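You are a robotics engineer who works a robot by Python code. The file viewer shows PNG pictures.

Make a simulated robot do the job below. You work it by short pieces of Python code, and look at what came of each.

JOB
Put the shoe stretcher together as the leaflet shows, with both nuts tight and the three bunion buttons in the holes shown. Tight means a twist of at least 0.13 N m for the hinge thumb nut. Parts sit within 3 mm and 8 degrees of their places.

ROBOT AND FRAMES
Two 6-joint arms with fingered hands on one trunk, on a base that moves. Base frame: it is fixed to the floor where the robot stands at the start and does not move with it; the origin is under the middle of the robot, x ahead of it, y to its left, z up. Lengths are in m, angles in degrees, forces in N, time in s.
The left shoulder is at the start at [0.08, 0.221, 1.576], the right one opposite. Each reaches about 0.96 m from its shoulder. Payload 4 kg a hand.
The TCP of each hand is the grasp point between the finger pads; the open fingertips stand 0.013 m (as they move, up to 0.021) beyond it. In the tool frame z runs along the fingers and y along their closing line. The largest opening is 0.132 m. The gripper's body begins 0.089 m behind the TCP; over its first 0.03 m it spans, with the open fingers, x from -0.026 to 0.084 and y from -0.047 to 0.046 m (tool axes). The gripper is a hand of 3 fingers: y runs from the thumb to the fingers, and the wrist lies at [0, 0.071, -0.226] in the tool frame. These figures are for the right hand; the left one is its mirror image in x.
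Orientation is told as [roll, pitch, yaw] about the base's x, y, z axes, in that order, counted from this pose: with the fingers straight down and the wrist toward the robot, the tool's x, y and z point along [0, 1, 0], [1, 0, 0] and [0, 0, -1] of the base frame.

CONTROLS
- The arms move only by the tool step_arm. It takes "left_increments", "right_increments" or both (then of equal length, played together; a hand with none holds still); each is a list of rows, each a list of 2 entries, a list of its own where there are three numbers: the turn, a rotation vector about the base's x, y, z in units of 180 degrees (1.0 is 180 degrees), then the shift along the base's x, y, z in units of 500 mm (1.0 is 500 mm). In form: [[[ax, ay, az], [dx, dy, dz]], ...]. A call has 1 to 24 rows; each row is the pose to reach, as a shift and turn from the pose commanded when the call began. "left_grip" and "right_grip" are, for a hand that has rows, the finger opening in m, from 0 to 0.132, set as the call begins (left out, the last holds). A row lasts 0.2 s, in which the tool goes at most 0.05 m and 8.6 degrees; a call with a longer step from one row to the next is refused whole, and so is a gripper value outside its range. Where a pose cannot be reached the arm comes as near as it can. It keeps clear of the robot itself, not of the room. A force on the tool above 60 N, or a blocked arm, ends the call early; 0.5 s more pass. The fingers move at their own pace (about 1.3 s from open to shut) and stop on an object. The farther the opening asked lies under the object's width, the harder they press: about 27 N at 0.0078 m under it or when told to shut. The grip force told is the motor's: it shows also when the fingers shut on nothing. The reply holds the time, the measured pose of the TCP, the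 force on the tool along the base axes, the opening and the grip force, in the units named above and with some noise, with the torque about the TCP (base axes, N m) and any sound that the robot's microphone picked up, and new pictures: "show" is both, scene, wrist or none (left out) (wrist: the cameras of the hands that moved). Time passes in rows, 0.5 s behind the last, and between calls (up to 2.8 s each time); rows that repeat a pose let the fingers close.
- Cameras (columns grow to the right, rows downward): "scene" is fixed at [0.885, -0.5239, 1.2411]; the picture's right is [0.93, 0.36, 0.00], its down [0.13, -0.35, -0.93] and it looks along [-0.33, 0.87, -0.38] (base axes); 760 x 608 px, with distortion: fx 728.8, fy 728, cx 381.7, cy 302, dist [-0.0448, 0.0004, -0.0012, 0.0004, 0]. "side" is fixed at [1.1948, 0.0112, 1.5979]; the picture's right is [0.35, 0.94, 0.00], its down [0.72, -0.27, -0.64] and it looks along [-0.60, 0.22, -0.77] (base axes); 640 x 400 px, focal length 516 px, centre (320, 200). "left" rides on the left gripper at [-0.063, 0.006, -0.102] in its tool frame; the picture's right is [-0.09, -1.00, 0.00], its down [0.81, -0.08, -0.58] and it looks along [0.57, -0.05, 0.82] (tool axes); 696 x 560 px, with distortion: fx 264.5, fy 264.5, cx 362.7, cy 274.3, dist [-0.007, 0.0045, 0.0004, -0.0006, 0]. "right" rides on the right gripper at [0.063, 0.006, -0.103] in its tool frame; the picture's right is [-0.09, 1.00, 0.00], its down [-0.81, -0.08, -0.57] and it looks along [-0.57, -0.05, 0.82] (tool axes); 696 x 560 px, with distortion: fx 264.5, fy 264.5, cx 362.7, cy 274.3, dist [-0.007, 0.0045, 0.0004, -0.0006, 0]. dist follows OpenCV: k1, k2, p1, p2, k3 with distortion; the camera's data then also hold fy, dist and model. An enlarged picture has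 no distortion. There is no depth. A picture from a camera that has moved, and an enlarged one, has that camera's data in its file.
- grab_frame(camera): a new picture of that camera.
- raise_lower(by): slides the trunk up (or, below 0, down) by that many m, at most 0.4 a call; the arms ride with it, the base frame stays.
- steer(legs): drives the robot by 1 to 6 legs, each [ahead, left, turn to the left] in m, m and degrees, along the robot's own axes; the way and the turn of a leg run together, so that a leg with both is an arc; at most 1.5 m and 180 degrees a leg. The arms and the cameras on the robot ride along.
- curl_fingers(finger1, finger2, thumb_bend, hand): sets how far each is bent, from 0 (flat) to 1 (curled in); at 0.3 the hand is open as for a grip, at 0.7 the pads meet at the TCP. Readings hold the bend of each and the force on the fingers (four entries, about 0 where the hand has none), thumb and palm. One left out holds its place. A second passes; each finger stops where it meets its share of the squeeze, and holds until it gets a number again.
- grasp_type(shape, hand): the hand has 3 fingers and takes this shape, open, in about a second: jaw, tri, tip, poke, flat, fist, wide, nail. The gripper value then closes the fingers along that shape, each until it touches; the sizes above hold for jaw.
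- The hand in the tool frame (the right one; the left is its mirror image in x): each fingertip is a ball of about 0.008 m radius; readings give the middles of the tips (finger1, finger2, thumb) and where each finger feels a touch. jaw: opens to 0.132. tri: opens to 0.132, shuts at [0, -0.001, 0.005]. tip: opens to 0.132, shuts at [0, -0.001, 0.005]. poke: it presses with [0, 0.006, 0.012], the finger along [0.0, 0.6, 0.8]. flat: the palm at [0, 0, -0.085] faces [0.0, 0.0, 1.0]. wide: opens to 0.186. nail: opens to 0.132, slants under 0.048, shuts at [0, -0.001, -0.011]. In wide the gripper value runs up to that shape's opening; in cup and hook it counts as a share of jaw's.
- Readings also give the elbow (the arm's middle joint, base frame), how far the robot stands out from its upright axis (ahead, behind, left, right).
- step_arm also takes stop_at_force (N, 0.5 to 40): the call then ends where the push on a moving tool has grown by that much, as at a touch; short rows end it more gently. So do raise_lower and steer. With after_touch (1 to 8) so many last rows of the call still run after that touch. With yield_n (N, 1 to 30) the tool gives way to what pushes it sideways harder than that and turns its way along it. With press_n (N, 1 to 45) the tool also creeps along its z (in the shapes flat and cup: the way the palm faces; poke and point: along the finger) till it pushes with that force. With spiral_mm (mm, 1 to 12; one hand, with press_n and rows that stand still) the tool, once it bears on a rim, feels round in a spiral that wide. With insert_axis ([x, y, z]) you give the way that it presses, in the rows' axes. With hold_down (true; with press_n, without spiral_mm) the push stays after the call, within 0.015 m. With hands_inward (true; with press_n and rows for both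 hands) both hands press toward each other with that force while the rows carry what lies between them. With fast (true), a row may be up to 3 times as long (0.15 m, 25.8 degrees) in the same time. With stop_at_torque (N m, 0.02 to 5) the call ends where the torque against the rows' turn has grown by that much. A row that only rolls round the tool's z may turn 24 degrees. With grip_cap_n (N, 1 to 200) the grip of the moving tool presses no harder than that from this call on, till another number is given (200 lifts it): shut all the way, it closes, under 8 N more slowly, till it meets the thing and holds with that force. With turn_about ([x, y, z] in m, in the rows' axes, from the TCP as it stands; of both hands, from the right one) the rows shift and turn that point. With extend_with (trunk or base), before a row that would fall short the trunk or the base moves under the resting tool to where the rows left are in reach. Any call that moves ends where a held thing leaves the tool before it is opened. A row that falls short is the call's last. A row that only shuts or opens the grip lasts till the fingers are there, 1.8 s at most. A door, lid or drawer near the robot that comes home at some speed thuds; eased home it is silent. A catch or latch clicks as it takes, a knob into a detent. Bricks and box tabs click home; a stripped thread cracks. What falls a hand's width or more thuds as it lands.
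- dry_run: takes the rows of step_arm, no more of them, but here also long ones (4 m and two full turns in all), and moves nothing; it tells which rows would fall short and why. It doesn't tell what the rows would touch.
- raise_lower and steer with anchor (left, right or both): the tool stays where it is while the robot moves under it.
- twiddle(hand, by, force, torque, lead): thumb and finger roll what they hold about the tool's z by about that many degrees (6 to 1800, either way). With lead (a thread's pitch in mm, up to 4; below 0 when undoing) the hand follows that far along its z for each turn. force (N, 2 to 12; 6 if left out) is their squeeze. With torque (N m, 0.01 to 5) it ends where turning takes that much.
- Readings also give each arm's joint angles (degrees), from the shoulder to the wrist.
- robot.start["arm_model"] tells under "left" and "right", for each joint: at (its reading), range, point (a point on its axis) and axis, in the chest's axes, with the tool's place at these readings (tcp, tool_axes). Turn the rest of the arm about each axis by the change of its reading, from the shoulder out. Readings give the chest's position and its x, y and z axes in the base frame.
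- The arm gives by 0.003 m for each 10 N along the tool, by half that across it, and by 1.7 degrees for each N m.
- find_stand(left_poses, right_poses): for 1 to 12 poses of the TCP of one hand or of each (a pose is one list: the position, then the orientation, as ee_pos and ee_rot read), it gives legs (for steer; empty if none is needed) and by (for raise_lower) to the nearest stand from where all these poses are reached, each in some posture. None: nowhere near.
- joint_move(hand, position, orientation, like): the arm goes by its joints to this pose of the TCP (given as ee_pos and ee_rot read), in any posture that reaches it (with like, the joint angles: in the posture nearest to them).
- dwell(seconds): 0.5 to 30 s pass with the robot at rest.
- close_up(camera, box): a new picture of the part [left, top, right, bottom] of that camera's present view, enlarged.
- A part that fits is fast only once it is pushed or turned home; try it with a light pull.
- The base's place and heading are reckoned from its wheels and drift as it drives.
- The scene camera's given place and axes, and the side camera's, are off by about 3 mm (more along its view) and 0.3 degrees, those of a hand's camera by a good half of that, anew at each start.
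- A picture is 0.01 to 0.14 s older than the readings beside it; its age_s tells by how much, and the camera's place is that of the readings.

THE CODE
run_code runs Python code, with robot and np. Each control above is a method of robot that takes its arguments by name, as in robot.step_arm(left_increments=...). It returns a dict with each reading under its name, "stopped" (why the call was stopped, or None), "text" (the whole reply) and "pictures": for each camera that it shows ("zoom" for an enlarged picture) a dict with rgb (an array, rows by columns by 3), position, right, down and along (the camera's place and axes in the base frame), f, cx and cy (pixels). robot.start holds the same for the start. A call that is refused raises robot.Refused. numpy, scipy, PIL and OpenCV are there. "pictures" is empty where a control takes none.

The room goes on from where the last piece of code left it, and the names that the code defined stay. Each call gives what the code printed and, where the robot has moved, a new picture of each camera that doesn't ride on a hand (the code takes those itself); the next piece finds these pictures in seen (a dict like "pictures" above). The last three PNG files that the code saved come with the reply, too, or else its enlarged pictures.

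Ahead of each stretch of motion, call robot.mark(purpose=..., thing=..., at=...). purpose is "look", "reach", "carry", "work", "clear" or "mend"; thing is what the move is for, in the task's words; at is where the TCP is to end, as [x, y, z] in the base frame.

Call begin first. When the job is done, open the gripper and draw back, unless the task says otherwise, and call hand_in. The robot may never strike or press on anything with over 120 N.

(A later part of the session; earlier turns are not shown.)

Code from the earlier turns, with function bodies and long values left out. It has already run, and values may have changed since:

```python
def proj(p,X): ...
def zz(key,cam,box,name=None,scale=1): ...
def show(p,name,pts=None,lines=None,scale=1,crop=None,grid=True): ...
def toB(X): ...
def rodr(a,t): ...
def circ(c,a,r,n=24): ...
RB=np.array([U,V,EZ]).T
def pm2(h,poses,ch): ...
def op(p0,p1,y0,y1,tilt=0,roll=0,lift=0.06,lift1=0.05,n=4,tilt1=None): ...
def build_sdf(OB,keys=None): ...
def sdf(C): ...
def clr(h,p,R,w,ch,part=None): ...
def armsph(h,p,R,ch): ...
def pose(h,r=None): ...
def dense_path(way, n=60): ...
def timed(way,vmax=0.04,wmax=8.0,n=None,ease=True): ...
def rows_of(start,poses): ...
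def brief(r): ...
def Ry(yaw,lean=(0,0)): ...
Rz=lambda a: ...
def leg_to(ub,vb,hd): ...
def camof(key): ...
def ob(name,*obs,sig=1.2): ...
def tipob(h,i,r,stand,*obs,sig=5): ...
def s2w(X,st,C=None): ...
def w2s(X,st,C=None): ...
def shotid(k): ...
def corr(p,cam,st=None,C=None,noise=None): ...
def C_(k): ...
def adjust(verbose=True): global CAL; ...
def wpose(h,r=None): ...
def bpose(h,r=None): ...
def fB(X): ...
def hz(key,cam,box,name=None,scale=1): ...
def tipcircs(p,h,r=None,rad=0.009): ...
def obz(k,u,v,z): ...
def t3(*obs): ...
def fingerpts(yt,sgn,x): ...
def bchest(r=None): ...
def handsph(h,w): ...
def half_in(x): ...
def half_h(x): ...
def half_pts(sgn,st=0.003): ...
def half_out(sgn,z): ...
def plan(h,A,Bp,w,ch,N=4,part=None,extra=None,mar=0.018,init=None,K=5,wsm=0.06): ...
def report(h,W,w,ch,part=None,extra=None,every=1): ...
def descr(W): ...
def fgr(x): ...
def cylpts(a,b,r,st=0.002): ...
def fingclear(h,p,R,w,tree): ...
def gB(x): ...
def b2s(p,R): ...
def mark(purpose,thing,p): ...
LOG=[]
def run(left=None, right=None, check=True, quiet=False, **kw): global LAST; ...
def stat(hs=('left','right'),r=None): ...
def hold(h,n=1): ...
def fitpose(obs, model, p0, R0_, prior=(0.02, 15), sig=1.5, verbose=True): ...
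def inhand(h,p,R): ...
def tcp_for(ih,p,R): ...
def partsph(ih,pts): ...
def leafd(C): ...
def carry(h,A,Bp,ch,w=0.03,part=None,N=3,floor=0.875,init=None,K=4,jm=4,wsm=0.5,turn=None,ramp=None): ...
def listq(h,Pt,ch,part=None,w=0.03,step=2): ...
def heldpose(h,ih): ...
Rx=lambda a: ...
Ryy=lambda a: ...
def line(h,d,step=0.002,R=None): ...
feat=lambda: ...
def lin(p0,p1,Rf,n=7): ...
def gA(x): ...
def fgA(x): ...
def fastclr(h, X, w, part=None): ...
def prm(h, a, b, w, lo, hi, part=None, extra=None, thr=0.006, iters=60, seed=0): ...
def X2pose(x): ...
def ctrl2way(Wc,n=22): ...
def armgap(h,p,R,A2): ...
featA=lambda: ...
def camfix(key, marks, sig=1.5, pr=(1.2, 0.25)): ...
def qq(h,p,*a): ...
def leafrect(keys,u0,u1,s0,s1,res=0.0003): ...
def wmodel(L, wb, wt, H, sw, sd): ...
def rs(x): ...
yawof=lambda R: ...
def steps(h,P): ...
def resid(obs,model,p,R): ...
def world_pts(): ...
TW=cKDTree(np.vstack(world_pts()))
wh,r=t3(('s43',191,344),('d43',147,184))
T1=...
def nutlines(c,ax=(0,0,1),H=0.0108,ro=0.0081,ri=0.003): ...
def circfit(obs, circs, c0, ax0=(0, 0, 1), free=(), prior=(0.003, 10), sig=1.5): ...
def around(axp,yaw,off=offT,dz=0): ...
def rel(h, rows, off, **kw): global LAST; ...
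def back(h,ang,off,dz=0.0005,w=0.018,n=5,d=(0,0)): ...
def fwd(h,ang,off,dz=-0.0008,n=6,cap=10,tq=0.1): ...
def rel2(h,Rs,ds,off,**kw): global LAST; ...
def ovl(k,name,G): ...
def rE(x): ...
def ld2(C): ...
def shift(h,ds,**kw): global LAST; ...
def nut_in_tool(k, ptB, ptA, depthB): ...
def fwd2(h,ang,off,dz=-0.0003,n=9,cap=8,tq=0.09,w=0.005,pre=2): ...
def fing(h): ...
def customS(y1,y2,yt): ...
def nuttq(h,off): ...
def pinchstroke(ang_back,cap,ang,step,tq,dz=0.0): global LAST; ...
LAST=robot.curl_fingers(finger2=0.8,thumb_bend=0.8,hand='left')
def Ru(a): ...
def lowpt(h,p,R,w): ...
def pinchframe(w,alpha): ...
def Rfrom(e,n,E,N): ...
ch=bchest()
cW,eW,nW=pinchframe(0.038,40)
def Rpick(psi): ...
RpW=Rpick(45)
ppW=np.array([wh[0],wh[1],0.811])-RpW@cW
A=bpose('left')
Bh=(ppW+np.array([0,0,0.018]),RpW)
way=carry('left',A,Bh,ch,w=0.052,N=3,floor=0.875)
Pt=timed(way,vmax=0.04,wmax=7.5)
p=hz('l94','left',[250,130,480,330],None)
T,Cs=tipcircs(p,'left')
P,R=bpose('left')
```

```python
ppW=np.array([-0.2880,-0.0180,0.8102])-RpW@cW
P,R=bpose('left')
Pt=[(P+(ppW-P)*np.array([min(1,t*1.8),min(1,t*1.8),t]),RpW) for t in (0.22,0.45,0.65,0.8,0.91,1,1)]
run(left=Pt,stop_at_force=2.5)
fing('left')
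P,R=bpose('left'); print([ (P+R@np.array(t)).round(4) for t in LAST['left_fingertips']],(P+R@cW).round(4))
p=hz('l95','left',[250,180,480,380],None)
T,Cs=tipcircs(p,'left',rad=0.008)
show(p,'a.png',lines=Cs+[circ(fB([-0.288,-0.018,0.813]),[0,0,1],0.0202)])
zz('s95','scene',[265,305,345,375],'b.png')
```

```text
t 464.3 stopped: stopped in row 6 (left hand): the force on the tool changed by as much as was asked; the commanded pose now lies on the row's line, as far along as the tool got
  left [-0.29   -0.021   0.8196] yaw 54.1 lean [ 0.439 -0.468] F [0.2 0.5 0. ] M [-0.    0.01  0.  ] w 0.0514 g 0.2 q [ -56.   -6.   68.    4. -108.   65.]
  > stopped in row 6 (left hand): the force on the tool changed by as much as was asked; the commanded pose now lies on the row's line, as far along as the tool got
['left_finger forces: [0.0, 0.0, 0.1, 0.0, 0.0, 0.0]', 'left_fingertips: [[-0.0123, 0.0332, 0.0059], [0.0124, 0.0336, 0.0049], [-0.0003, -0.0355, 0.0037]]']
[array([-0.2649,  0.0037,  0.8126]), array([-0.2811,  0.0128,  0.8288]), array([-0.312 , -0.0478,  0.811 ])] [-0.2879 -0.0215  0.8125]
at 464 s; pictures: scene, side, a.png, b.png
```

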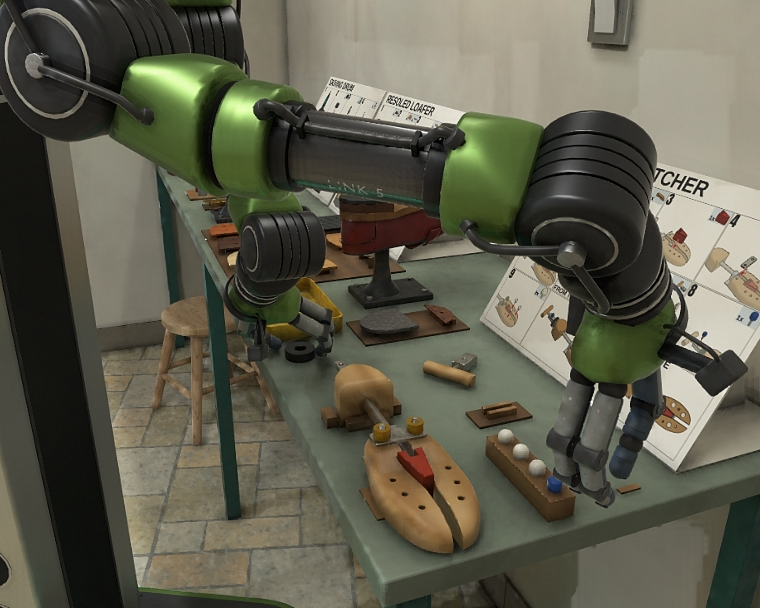

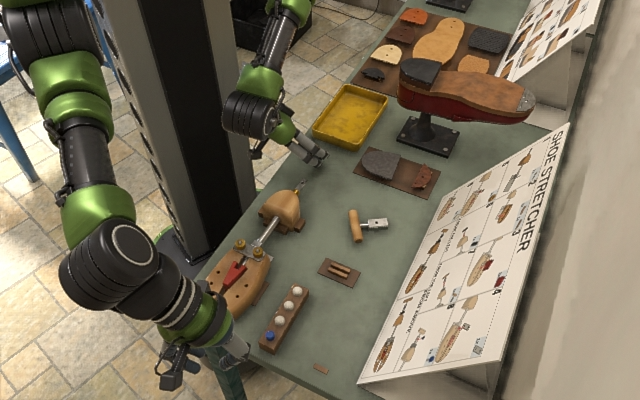

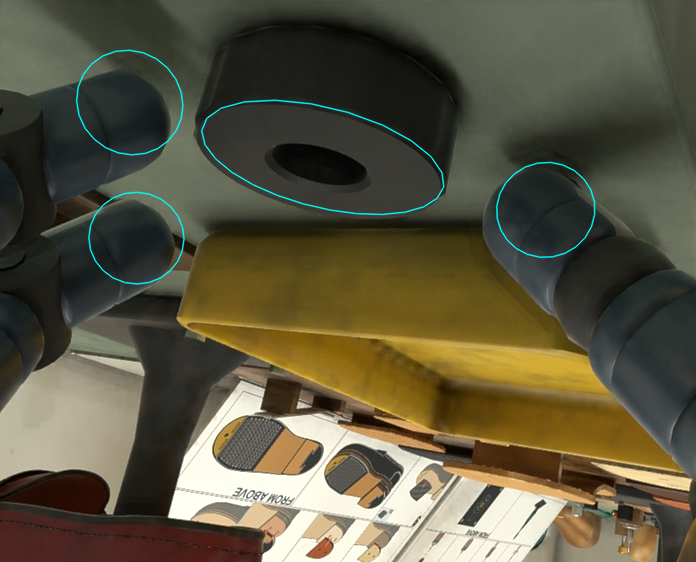

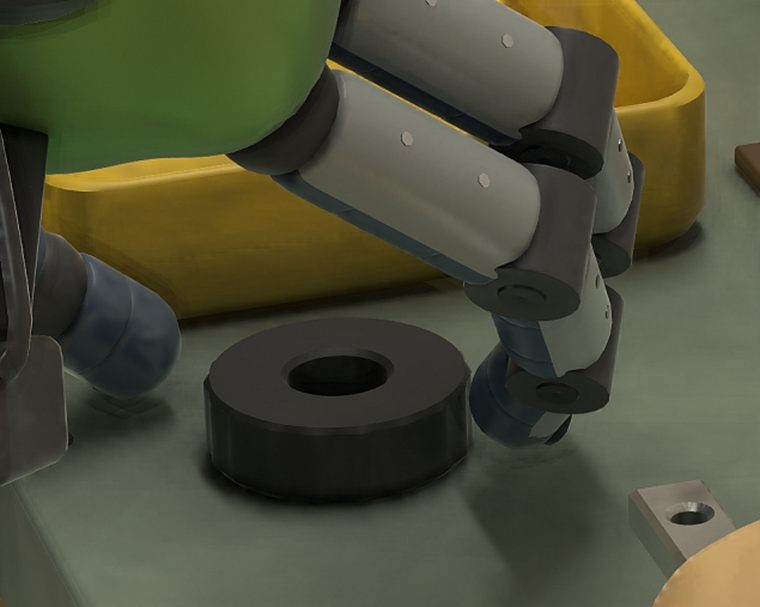

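```python
p=hz('l96','left',[260,170,450,290],None)
im=np.asarray(p['rgb']).astype(float); im=np.clip((im/255)**0.6*255,0,255); q=dict(p); q['rgb']=im
show(q,'a.png')
p=zz('s96','scene',[268,325,338,372]); q=dict(p); q['rgb']=np.clip((np.asarray(p['rgb'])/255.)**0.65*255,0,255); show(q,'b.png')
p=zz('d96','side',[295,135,340,180]); q=dict(p); q['rgb']=np.clip((np.asarray(p['rgb'])/255.)**0.65*255,0,255); show(q,'c.png')
print(toB(C_('l96')['position']))
```

```text
[-0.1994 -0.0886  0.8616]
at 464 s; pictures: a.png, b.png, c.png
```

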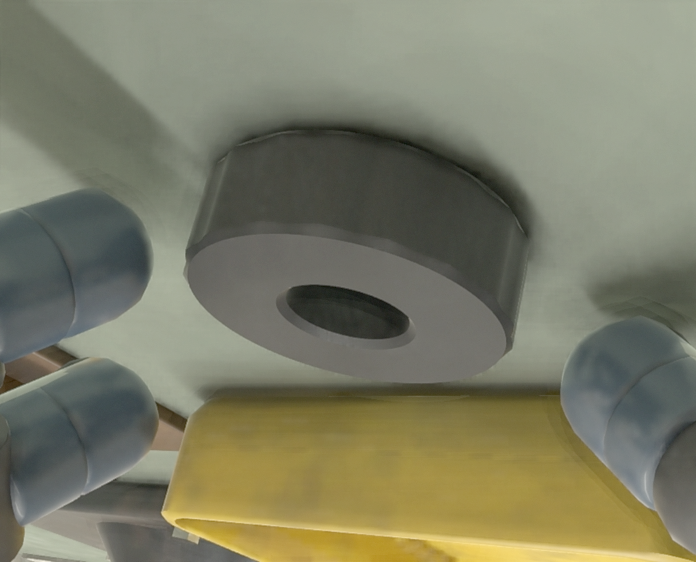

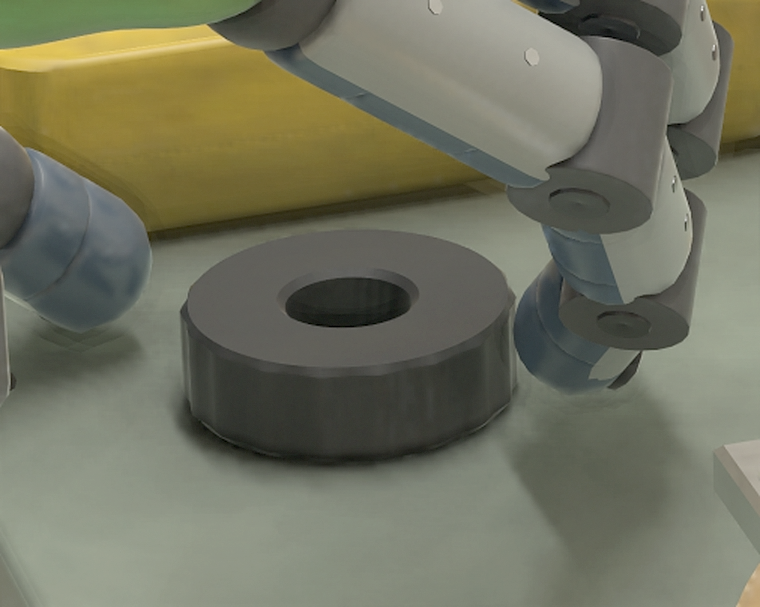

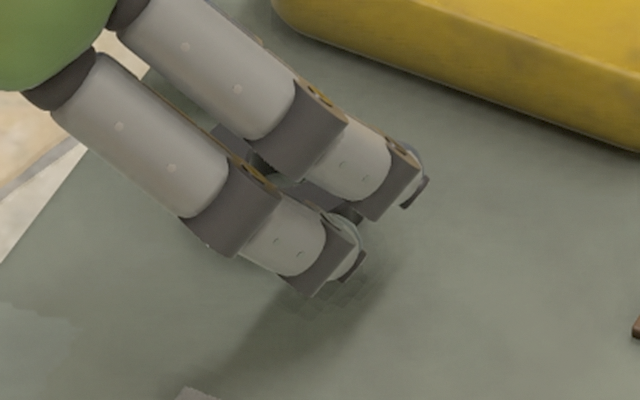

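```python
P,R=bpose('left')
tips=[P+R@np.array(t) for t in LAST['left_fingertips']]
for k in('l96','s96','d96'): print(k,[proj(C_(k),fB(t)).round(0) for t in tips])
c1,ax1,cc1=circfit([('l96','top',[(189,266),(507,343),(258,234),(330,238),(440,278),(440,382),(300,358),(222,321)]),('l96','ch',[(276,299),(417,327),(325,278),(370,349)]),('l96','bot',[(320,130),(420,148),(480,180),(255,140)])],{'top':(0.0202,0),'ch':(0.0086,0),'bot':(0.021,-0.012)},np.array([-0.288,-0.018,0.813]),prior=(0.003,0.5))
c2,ax2,cc2=circfit([('s96','top',[(188,298),(508,292),(348,229),(350,366),(250,352),(450,350)]),('s96','ch',[(278,297),(419,295),(348,269)]),('s96','bot',[(350,457),(250,444),(450,441)])],{'top':(0.0202,0),'ch':(0.0086,0),'bot':(0.021,-0.012)},np.array([-0.288,-0.018,0.813]),prior=(0.003,0.5))
print(t3(('l96',630,388),('s96',92,268)),t3(('l96',88,256),('s96',572,335)))
E=R@eW; print('rel to pinch centre',(c1-(P+R@cW)).round(4),'along e',(c1-(P+R@cW))@E)
```

```text
l96 [array([101., 232.]), array([109., 408.]), array([641., 371.])]
s96 [array([567., 347.]), array([596., 165.]), array([ 69., 268.])]
d96 [array([321., 253.]), array([387., 173.]), array([220.,  63.])]
c [-0.2864 -0.0188  0.8145] ax [-0.001  0.011  1.   ] {} sd [0.34 0.29 0.23 0.28 0.31] res 4.3
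c [-0.2891 -0.0175  0.8122] ax [-0.001  0.015  1.   ] {} sd [2.22 0.59 1.11 0.28 0.38] res 1.7
(array([-0.3157, -0.0445,  0.8103]), [1.5, 1.5]) (array([-0.2643,  0.0042,  0.8153]), [0.8, 0.8])
rel to pinch centre [0.0015 0.0026 0.002 ] along e 0.0029012071375778305
at 464 s; pictures: none, as the robot has not moved
```

```python
P,R=bpose('left'); E=R@eW; E[2]=0; E/=np.linalg.norm(E)
axr=np.cross([0,0,1.],E)   # turning about this lowers the +e end
thumb_t=np.array([0,-0.033,0.0037])
ta=(RB@R@thumb_t)
d=np.array([0.0010,0.0028,-0.0006])
Pw,Rw=wpose('left')
rows=[]
for t in(0.4,0.8,1,1):
    rows.append([(RB@axr*3.0*t/180).tolist(),((RB@(d*np.array([t,t,t*t])))/0.5).tolist()])
print(rodr(axr,0.05)@E)
LAST=robot.step_arm(left_increments=rows,turn_about=(Rw@thumb_t).tolist(),left_grip=0.046,stop_at_force=3.5); LOG.append(LAST); stat(['left']); fing('left')
P,R=bpose('left'); print([ (P+R@np.array(t)).round(4) for t in LAST['left_fingertips']],(P+R@cW).round(4))
def bright(p,name,g=0.62,**kw):
    q=dict(p); q['rgb']=np.clip((np.asarray(p['rgb'])/255.)**g*255,0,255); show(q,name,**kw)
bright(hz('l97','left',[260,170,450,290]),'a.png'); bright(zz('s97','scene',[268,325,338,372]),'b.png')
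```

```text
[ 0.7024  0.71   -0.05  ]
t 466.2 stopped: None
  left [-0.2874 -0.0176  0.818 ] yaw 54.0 lean [ 0.467 -0.441] F [ 0.9  0.4 -0.2] M [-0.01 -0.01 -0.02] w 0.0469 g 0.0 q [ -54.   -4.   65.    4. -110.   62.]
['left_finger forces: [0.0, 0.0, 0.0, 0.1, 0.1, 0.0]', 'left_fingertips: [[-0.0126, 0.0309, 0.0051], [0.0125, 0.0312, 0.0042], [-0.0002, -0.0311, 0.0034]]']
[array([-0.2633,  0.0045,  0.8094]), array([-0.2794,  0.0144,  0.826 ]), array([-0.307 , -0.0411,  0.812 ])] [-0.2856 -0.0182  0.8108]
at 466 s; pictures: scene, side, a.png, b.png
```

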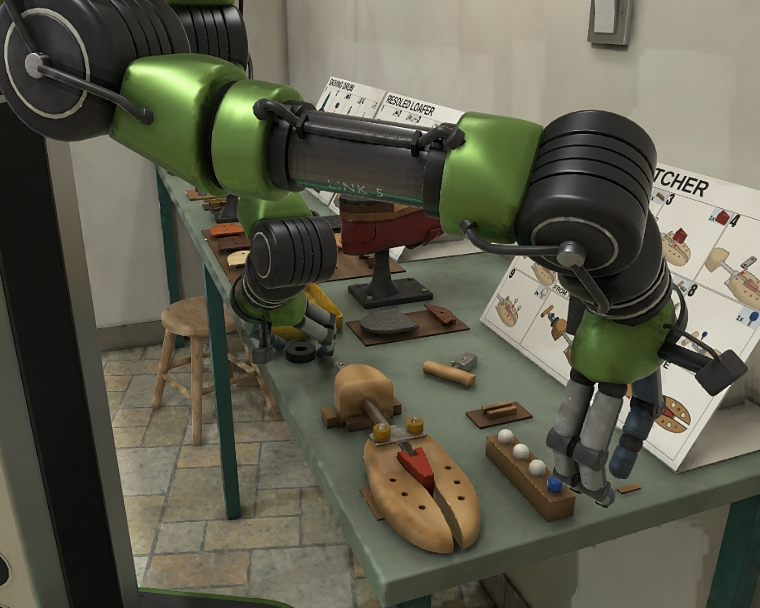

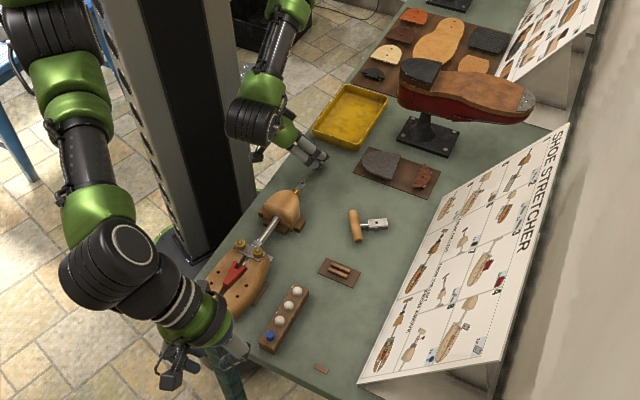

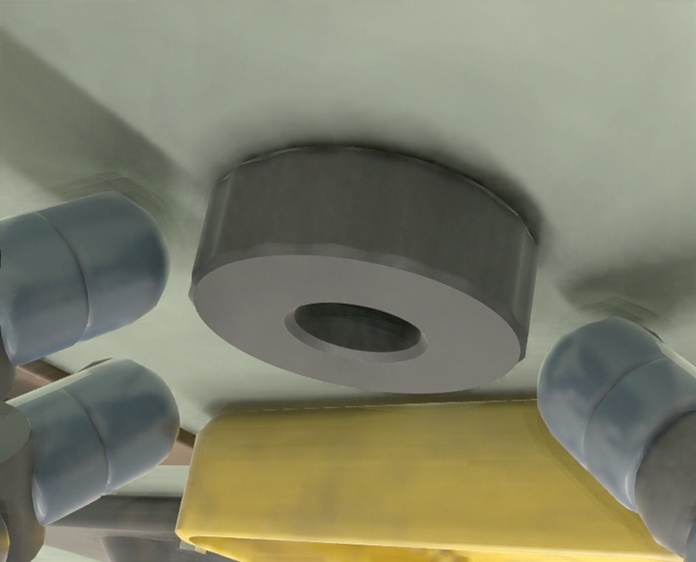

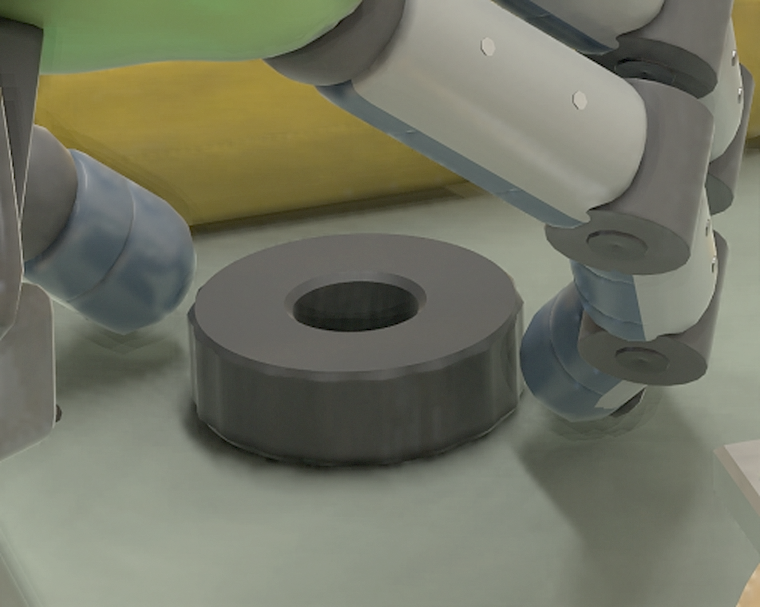

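```python
shift('left',[(0,0,-0.001),(0,0,-0.002),(0,0,-0.002)],stop_at_force=3.0); fing('left')
bright(hz('l98','left',[260,170,450,290]),'a.png'); bright(zz('s98','scene',[268,325,338,372]),'b.png')
P,R=bpose('left'); print([ (P+R@np.array(t)).round(4) for t in LAST['left_fingertips']],(P+R@cW).round(4))
```

```text
t 467.4 stopped: stopped in row 3 (left hand): the force on the tool changed by as much as was asked; the commanded pose now lies on the row's line, as far along as the tool got
  left [-0.2867 -0.0168  0.818 ] yaw 54.0 lean [ 0.465 -0.442] F [-0.4 -0.2  2.5] M [-0.01 -0.03  0.  ] w 0.0446 g 0.0 q [ -54.   -4.   65.    4. -110.   62.]
  > stopped in row 3 (left hand): the force on the tool changed by as much as was asked; the commanded pose now lies on the row's line, as far along as the tool got
['left_finger forces: [1.1, 0.0, 0.1, 0.0, 1.2, 0.0]', 'left_fingertips: [[-0.0133, 0.0319, 0.0064], [0.0125, 0.0312, 0.0042], [-0.0007, -0.0319, 0.0048]]', 'left_touch: [[-0.016, 0.0311, 0.0147], -, [-0.005, -0.0357, 0.0148]]']
[array([-0.2622,  0.0064,  0.8081]), array([-0.2787,  0.0151,  0.8261]), array([-0.3071, -0.0406,  0.8104])] [-0.2849 -0.0175  0.8108]
at 467 s; pictures: scene, side, a.png, b.png
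```

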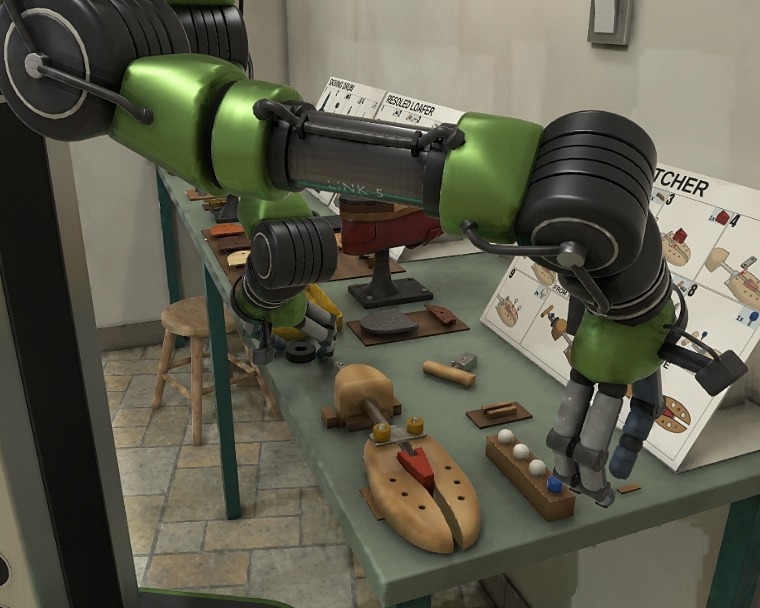

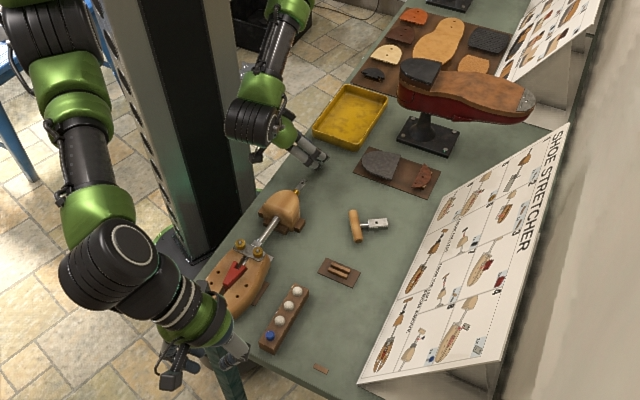

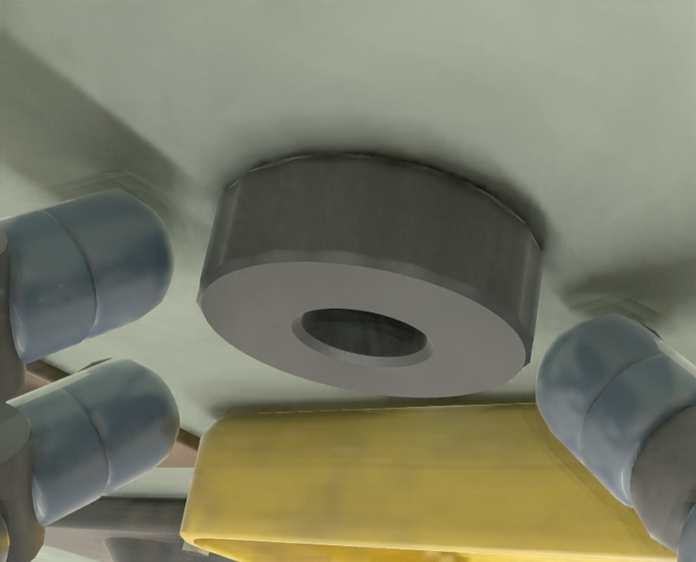

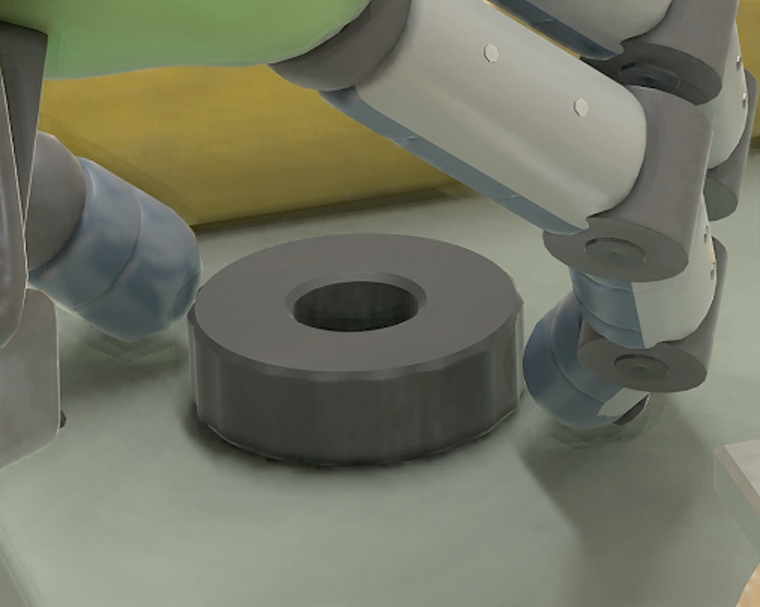

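```python
shift('left',[(0,0,0.0003)]*3,left_grip=0.031,grip_cap_n=12); fing('left')
bright(hz('l99','left',[260,170,450,290]),'a.png'); bright(zz('s99','scene',[268,325,338,372]),'b.png')
P,R=bpose('left'); print([ (P+R@np.array(t)).round(4) for t in LAST['left_fingertips']],(P+R@cW).round(4))
```

```text
t 468.6 stopped: None
  left [-0.2871 -0.0168  0.8181] yaw 54.0 lean [ 0.465 -0.443] F [ 0.3 -0.1  2.9] M [ 0.07 -0.08  0.01] w 0.0319 g 5.7 q [ -54.   -4.   65.    4. -110.   62.]
['left_finger forces: [9.6, 0.0, 0.0, 0.0, 6.9, 0.0]', 'left_fingertips: [[-0.0114, 0.0304, 0.0066], [0.0116, 0.0179, 0.0046], [-0.0001, -0.0229, 0.0047]]', 'left_touch: [[-0.0135, 0.026, 0.007], -, [-0.0014, -0.0164, 0.0034]]']
[array([-0.2648,  0.006 ,  0.8092]), array([-0.2865,  0.0042,  0.8239]), array([-0.3026, -0.0332,  0.8119])] [-0.2853 -0.0175  0.811 ]
at 469 s; pictures: scene, side, a.png, b.png
```

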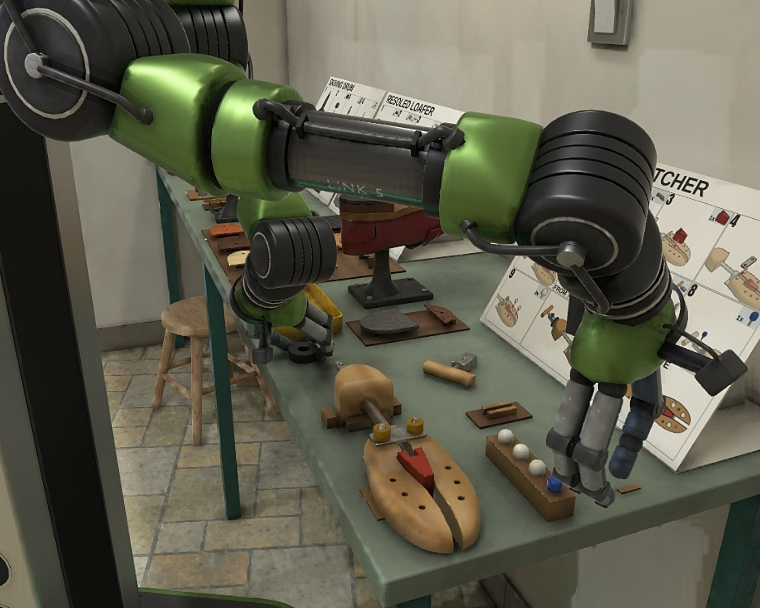

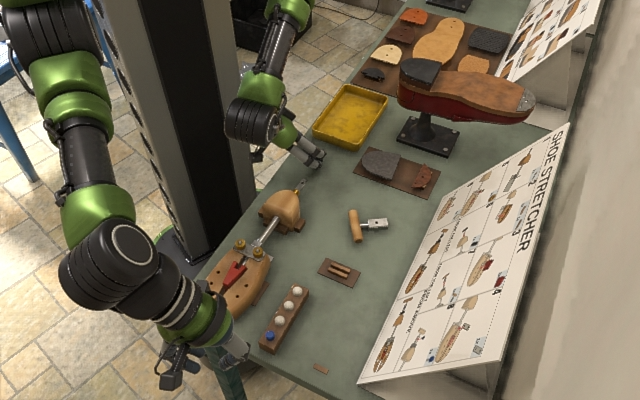

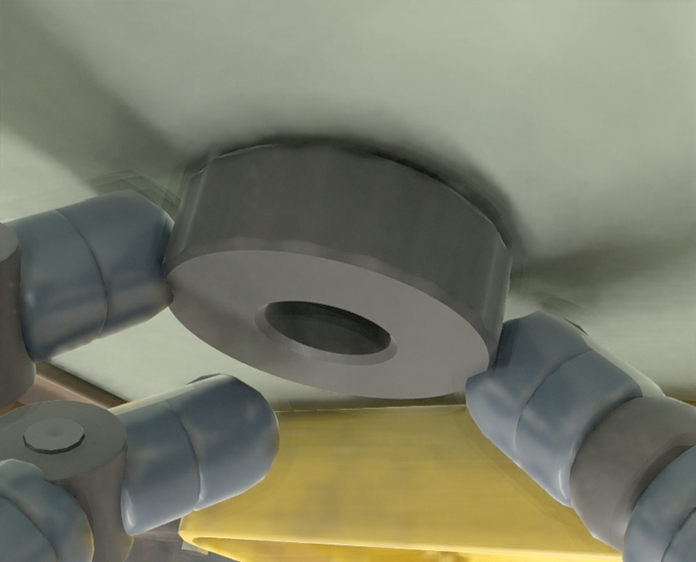

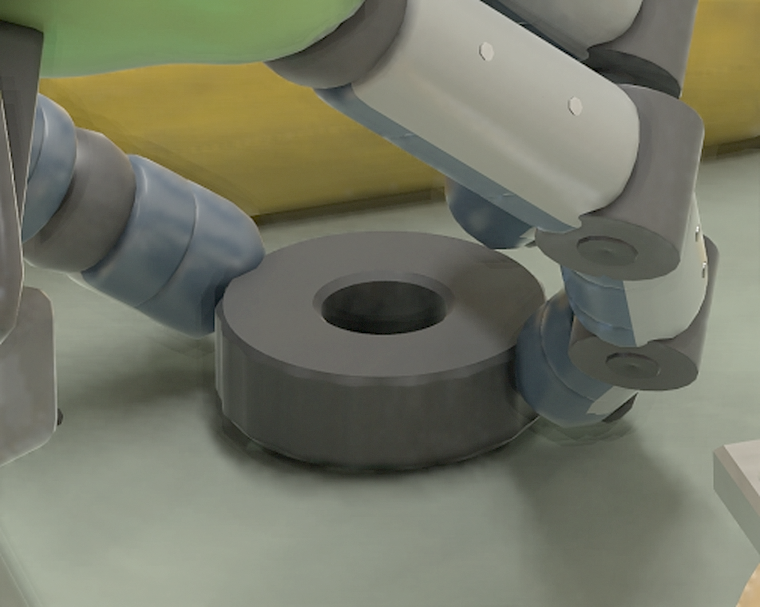

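```python
mark('carry','wheel',np.array([-0.170,0.005,0.830]))
shift('left',[(0,0,0.003),(0,0,0.009),(0.002,0,0.018),(0.004,0,0.025)]); fing('left')
bright(hz('l100','left',[260,170,450,290]),'a.png'); bright(zz('s100','scene',[268,310,338,357]),'b.png')
P,R=bpose('left'); print([ (P+R@np.array(t)).round(4) for t in LAST['left_fingertips']],(P+R@cW).round(4))
```

```text
t 469.8 stopped: None
  left [-0.2819 -0.0172  0.8438] yaw 54.1 lean [ 0.466 -0.441] F [-0.4 -0.6  0.1] M [0.04 0.01 0.05] w 0.034 g 5.1 q [ -54.   -6.   72.    5. -115.   63.]
['left_finger forces: [4.5, 0.0, 0.1, 0.1, 4.5, 0.0]', 'left_fingertips: [[-0.0118, 0.0283, 0.0051], [0.0124, 0.0214, 0.0038], [-0.0004, -0.0243, 0.0035]]', 'left_touch: [[-0.0101, 0.0232, 0.0051], -, [-0.0016, -0.0181, 0.0035]]']
[array([-0.2599,  0.0031,  0.8355]), array([-0.2794,  0.0066,  0.851 ]), array([-0.2974, -0.0354,  0.8382])] [-0.2801 -0.0179  0.8366]
at 470 s; pictures: scene, side, a.png, b.png
```

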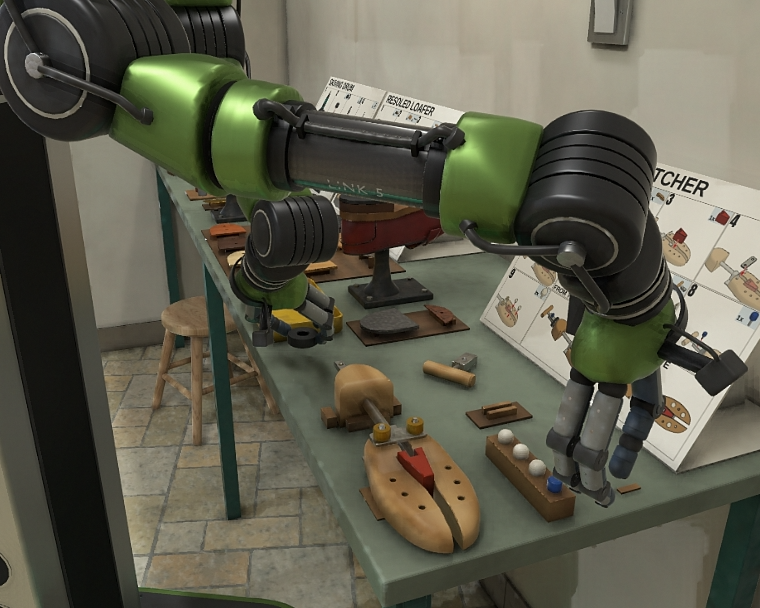

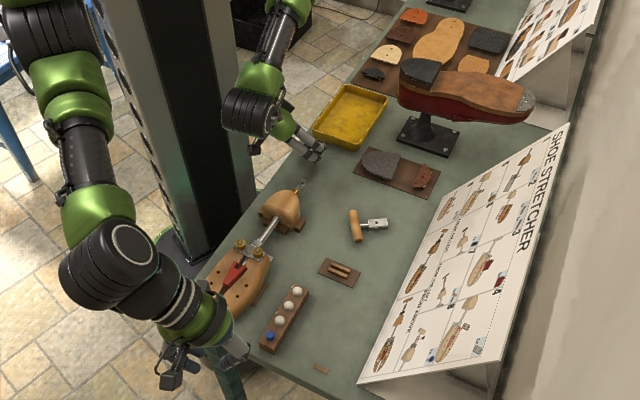

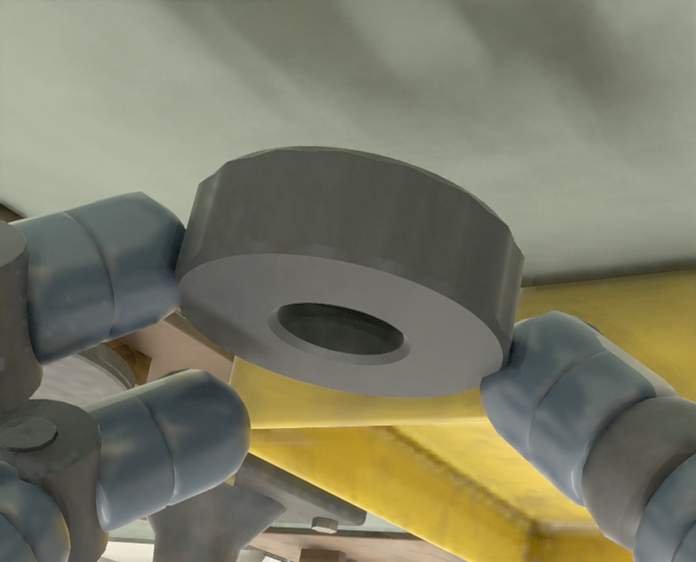

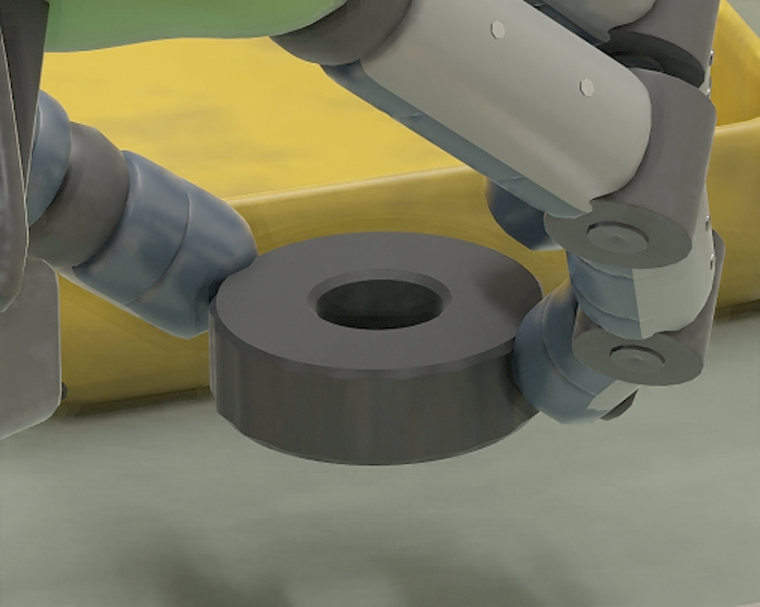

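```python
WC={'top':(0.0202,0),'ch':(0.0086,0),'bot':(0.0202,-0.0133),'rimb':(0.021,-0.0124),'bore':(0.0071,-0.0014)}
P,R=bpose('left')
c1,ax1,cc1=circfit([('l100','top',[(179,285),(503,356),(250,254),(330,260),(440,300),(440,395),(300,375),(215,332)]),('l100','ch',[(268,315),(410,348),(315,299),(365,365)]),('l100','bot',[(320,147),(420,168),(480,203),(260,151)]),
 ('s100','top',[(216,300),(378,231),(380,368),(270,351),(480,356),(500,256),(270,250)]),('s100','ch',[(307,299),(452,298),(380,270)]),('s100','bot',[(380,465),(290,452),(470,451)])],WC,P+R@cW+np.array([0,0,0.002]),free=('top','ch'),prior=(0.003,10))
cT=R.T@(c1-P); nT=R.T@(-ax1); print('top centre in tool',cT.round(4),'n',nT.round(3),nW.round(3))
c1,ax1,cc1=circfit([('l100','top',[(179,285),(503,356),(250,254),(330,260),(440,300),(440,395),(300,375),(215,332)]),('l100','ch',[(268,315),(410,348),(315,299),(365,365)]),('l100','bot',[(320,147),(420,168),(480,203),(260,151)])],WC,P+R@cW+np.array([0,0,0.002]),prior=(0.003,10))
print('hand only',(R.T@(c1-P)).round(4),(R.T@(-ax1)).round(3))
bright(zz('s101','scene',[322,350,362,382]),'a.png',g=0.8); bright(zz('d101','side',[280,172,325,202]),'b.png',g=0.8)
```

```text
c [-0.2803 -0.0152  0.8377] ax [0.017 0.051 0.999] {'top': np.float64(0.0203), 'ch': np.float64(0.009)} sd [0.24 0.15 0.14 0.23 0.29] res 3.1
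top centre in tool [-0.0041  0.0019  0.0048] n [-0.64  -0.159  0.752] [-0.624 -0.156  0.766]
c [-0.2794 -0.016   0.8383] ax [0.028 0.061 0.998] {} sd [0.36 0.3  0.22 0.32 0.4 ] res 2.9
hand only [-0.0047  0.0018  0.0036] [-0.637 -0.173  0.751]
at 470 s; pictures: a.png, b.png
```

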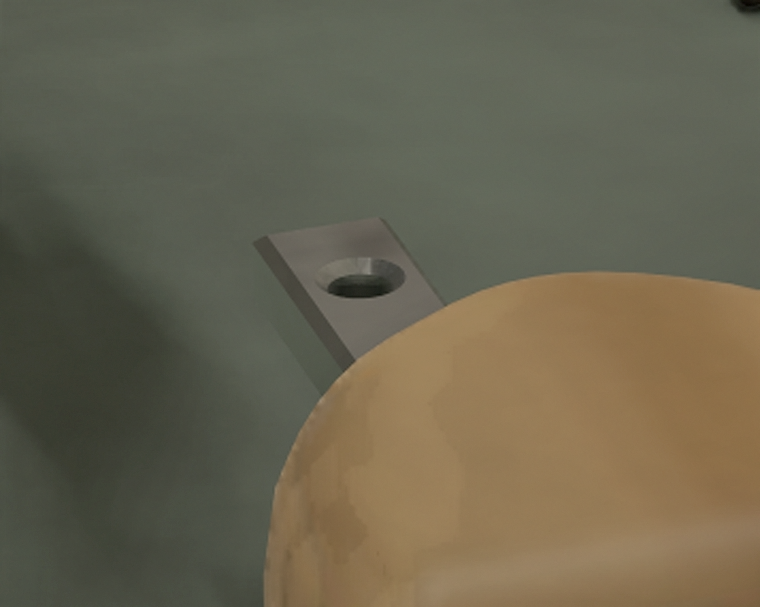

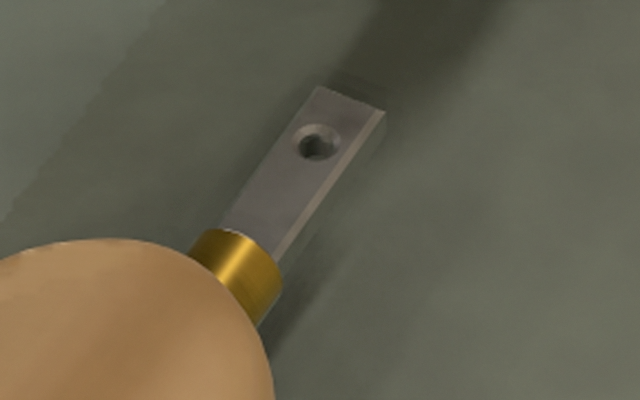

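```python
H=t3(('s101',360,277),('d101',316,143)); print('hole',H)
print('corners',t3(('s101',267,235),('d101',320,87)),t3(('s101',380,218),('d101',379,108)))
zt=H[0][2]
print('edge pts',obz('d101',228,222,zt),obz('d101',272,250,zt),obz('s101',356,358,zt),obz('s101',442,308,zt))
p=C_('d101')
# collar circles
for uc in(-0.172,):
  bright(p,'b.png',g=0.8,lines=[circ(fB([u,H[0][1],zt-0.0025]),RB@np.array([1.,0,0]),0.0065) for u in(-0.170,-0.160)])
cT=np.array([-0.0043,0.0019,0.0043]); nT=np.array([-0.639,-0.164,0.752]); nT/=np.linalg.norm(nT)
eT=eW-nT*(eW@nT); eT/=np.linalg.norm(eT)
def Rplace(phi): return Rfrom(eT,nT,Ru(phi)@np.array([0,1.,0]),np.array([1.,0,0]))
def wheelsph(cT,nT):
    a=np.cross(nT,[0,1,0.]); a/=np.linalg.norm(a); b=np.cross(nT,a)
    return np.array([[*(cT+nT*0.0067+0.0148*(np.cos(t)*a+np.sin(t)*b)),0.0078] for t in np.linspace(0,2*np.pi,12,endpoint=False)])
WS=wheelsph(cT,nT)
for phi in(14,18,22):
    R=Rplace(phi)
    for uface in(-0.2185,-0.168):
        p=np.array([uface,H[0][1],zt-0.0025])-R@cT
        d,q=clr('left',p,R,0.034,ch); print(phi,uface,p.round(4),q.round(),d[45:].min().round(3),np.round(lowpt('left',p,R,0.036),4),round(fingclear('left',p,R,0.036,TW),4))
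```

```text
hole (array([-0.1899,  0.0075,  0.8297]), [0.1, 0.1])
corners (array([-0.2   ,  0.0028,  0.8297]), [0.0, 0.0]) (array([-0.2003,  0.0126,  0.8294]), [0.1, 0.1])
edge pts [-0.1703  0.0032  0.8297] [-0.1685  0.0116  0.8297] [-0.1766  0.0026  0.8297] [-0.1824  0.0119  0.8297]
14 -0.2185 [-0.2242  0.0047  0.8265] [ 18. -22.  75.  49. -88. -21.] 0.02 [0.8075 0.034 ] 0.018
14 -0.168 [-0.1737  0.0047  0.8265] [ -1. -20.  73.  59. -76. -12.] 0.02 [0.8075 0.0461] 0.0067
18 -0.2185 [-0.2242  0.0047  0.8263] [ 17. -24.  76.  49. -84. -24.] 0.02 [0.8092 0.0323] 0.0179
18 -0.168 [-0.1737  0.0047  0.8263] [ -3. -22.  74.  59. -72. -14.] 0.02 [0.8092 0.0443] 0.0067
22 -0.2185 [-0.2242  0.0048  0.8261] [ 17. -25.  76.  49. -80. -27.] 0.02 [0.8081 0.0304] 0.0178
22 -0.168 [-0.1737  0.0048  0.8261] [ -5. -23.  75.  60. -67. -15.] 0.02 [0.8081 0.0423] 0.0068
at 470 s; pictures: b.png
```

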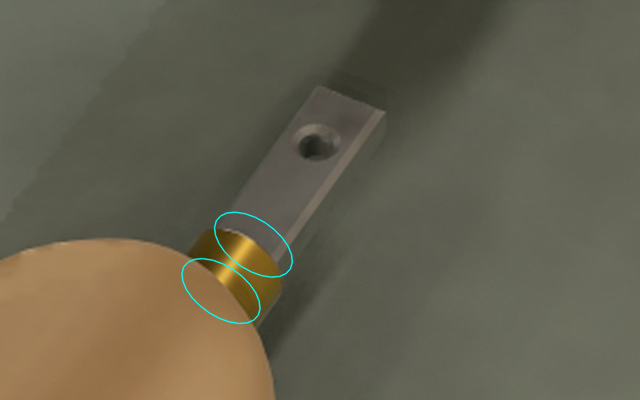

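```python
RW=Rplace(18); tangc=np.array([-0.2002,0.0077,0.8268])
pH=np.array([-0.2195,tangc[1],tangc[2]])-RW@cT
A=bpose('left')
way=carry('left',A,(pH,RW),ch,w=0.034,part=WS,N=3,floor=0.812,jm=3)
Pt=timed(way,vmax=0.02,wmax=7.0)
listq('left',Pt,ch,part=WS,w=0.034,step=1); print(len(Pt),steps('left',Pt))
def partclear(p,R,S,tree): return float((tree.query(p+S[:,:3]@R.T)[0]-S[:,3]).min())
print(np.round([fingclear('left',p,R,0.036,TW) for p,R in Pt],3)); print(np.round([fingclear('left',p,R,0.036,T1) for p,R in Pt],3))
print(np.round([partclear(p,R,WS,TW) for p,R in Pt],3))
```

```text
0 [-0.279 -0.016  0.844] yaw 55 [ 0.43 -0.43] [ -53.   -7.   75.    5. -113.   61.] low 0.823 clr 0.020
1 [-0.275 -0.014  0.844] yaw 57 [ 0.37 -0.4 ] [ -50.  -10.   79.    6. -111.   59.] low 0.822 clr 0.020
2 [-0.269 -0.012  0.844] yaw 60 [ 0.28 -0.37] [ -47.  -13.   85.    7. -107.   57.] low 0.821 clr 0.020
3 [-0.264 -0.01   0.844] yaw 63 [ 0.19 -0.34] [ -44.  -16.   89.    9. -103.   53.] low 0.820 clr 0.020
4 [-0.259 -0.008  0.844] yaw 67 [ 0.09 -0.32] [-40. -19.  92.  11. -98.  50.] low 0.819 clr 0.020
5 [-0.254 -0.006  0.843] yaw 70 [-0.01 -0.29] [-36. -21.  95.  14. -93.  45.] low 0.818 clr 0.020
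6 [-0.249 -0.004  0.843] yaw 74 [-0.11 -0.27] [-31. -23.  96.  17. -89.  40.] low 0.817 clr 0.020
7 [-0.244 -0.002  0.842] yaw 78 [-0.21 -0.26] [-26. -25.  97.  21. -85.  33.] low 0.816 clr 0.020
8 [-0.24  -0.001  0.841] yaw 82 [-0.31 -0.24] [-20. -27.  96.  25. -81.  25.] low 0.815 clr 0.020
9 [-0.236  0.001  0.839] yaw 86 [-0.41 -0.23] [-14. -28.  95.  30. -79.  16.] low 0.814 clr 0.020
10 [-0.232  0.002  0.837] yaw 89 [-0.5  -0.22] [ -6. -28.  92.  35. -78.   7.] low 0.813 clr 0.020
11 [-0.23   0.003  0.835] yaw 93 [-0.59 -0.22] [  1. -28.  88.  40. -79.  -3.] low 0.811 clr 0.020
12 [-0.227  0.004  0.831] yaw 96 [-0.66 -0.22] [  9. -26.  84.  45. -81. -13.] low 0.808 clr 0.020
13 [-0.226  0.005  0.828] yaw 98 [-0.72 -0.23] [ 15. -25.  79.  47. -83. -20.] low 0.806 clr 0.020
14 [-0.225  0.005  0.826] yaw 100 [-0.75 -0.23] [ 18. -24.  76.  49. -84. -24.] low 0.804 clr 0.020
15 [0.006 6.929]
[0.036 0.036 0.035 0.035 0.032 0.029 0.027 0.025 0.024 0.023 0.023 0.022 0.021 0.019 0.018]
[0.014 0.014 0.013 0.011 0.01  0.01  0.013 0.017 0.021 0.025 0.029 0.031 0.031 0.031 0.031]
[0.057 0.051 0.045 0.039 0.033 0.028 0.024 0.021 0.018 0.016 0.014 0.013 0.01  0.008 0.007]
at 470 s; pictures: none, as the robot has not moved
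```

```python
run(left=Pt+[Pt[-1]],left_grip=0.027,grip_cap_n=12); fing('left')
bright(hz('l102','left',[260,120,450,290]),'a.png'); bright(zz('s102','scene',[300,330,370,386]),'b.png'); bright(zz('d102','side',[275,155,335,205]),'c.png')
```

```text
t 473.5 stopped: None
  left [-0.2253  0.0048  0.8249] yaw 99.5 lean [-0.75  -0.229] F [-0.4  0.3 -0.3] M [0.01 0.01 0.01] w 0.0328 g 5.5 q [ 17. -24.  76.  49. -84. -24.]
['left_finger forces: [4.5, 0.1, 0.0, 0.0, 4.7, 0.0]', 'left_fingertips: [[-0.0118, 0.0283, 0.0051], [0.0121, 0.0202, 0.0037], [-0.0002, -0.0241, 0.004]]', 'left_touch: [[-0.0106, 0.0234, 0.0043], -, [-0.0008, -0.0179, 0.0033]]']
at 474 s; pictures: scene, side, a.png, b.png, c.png
```

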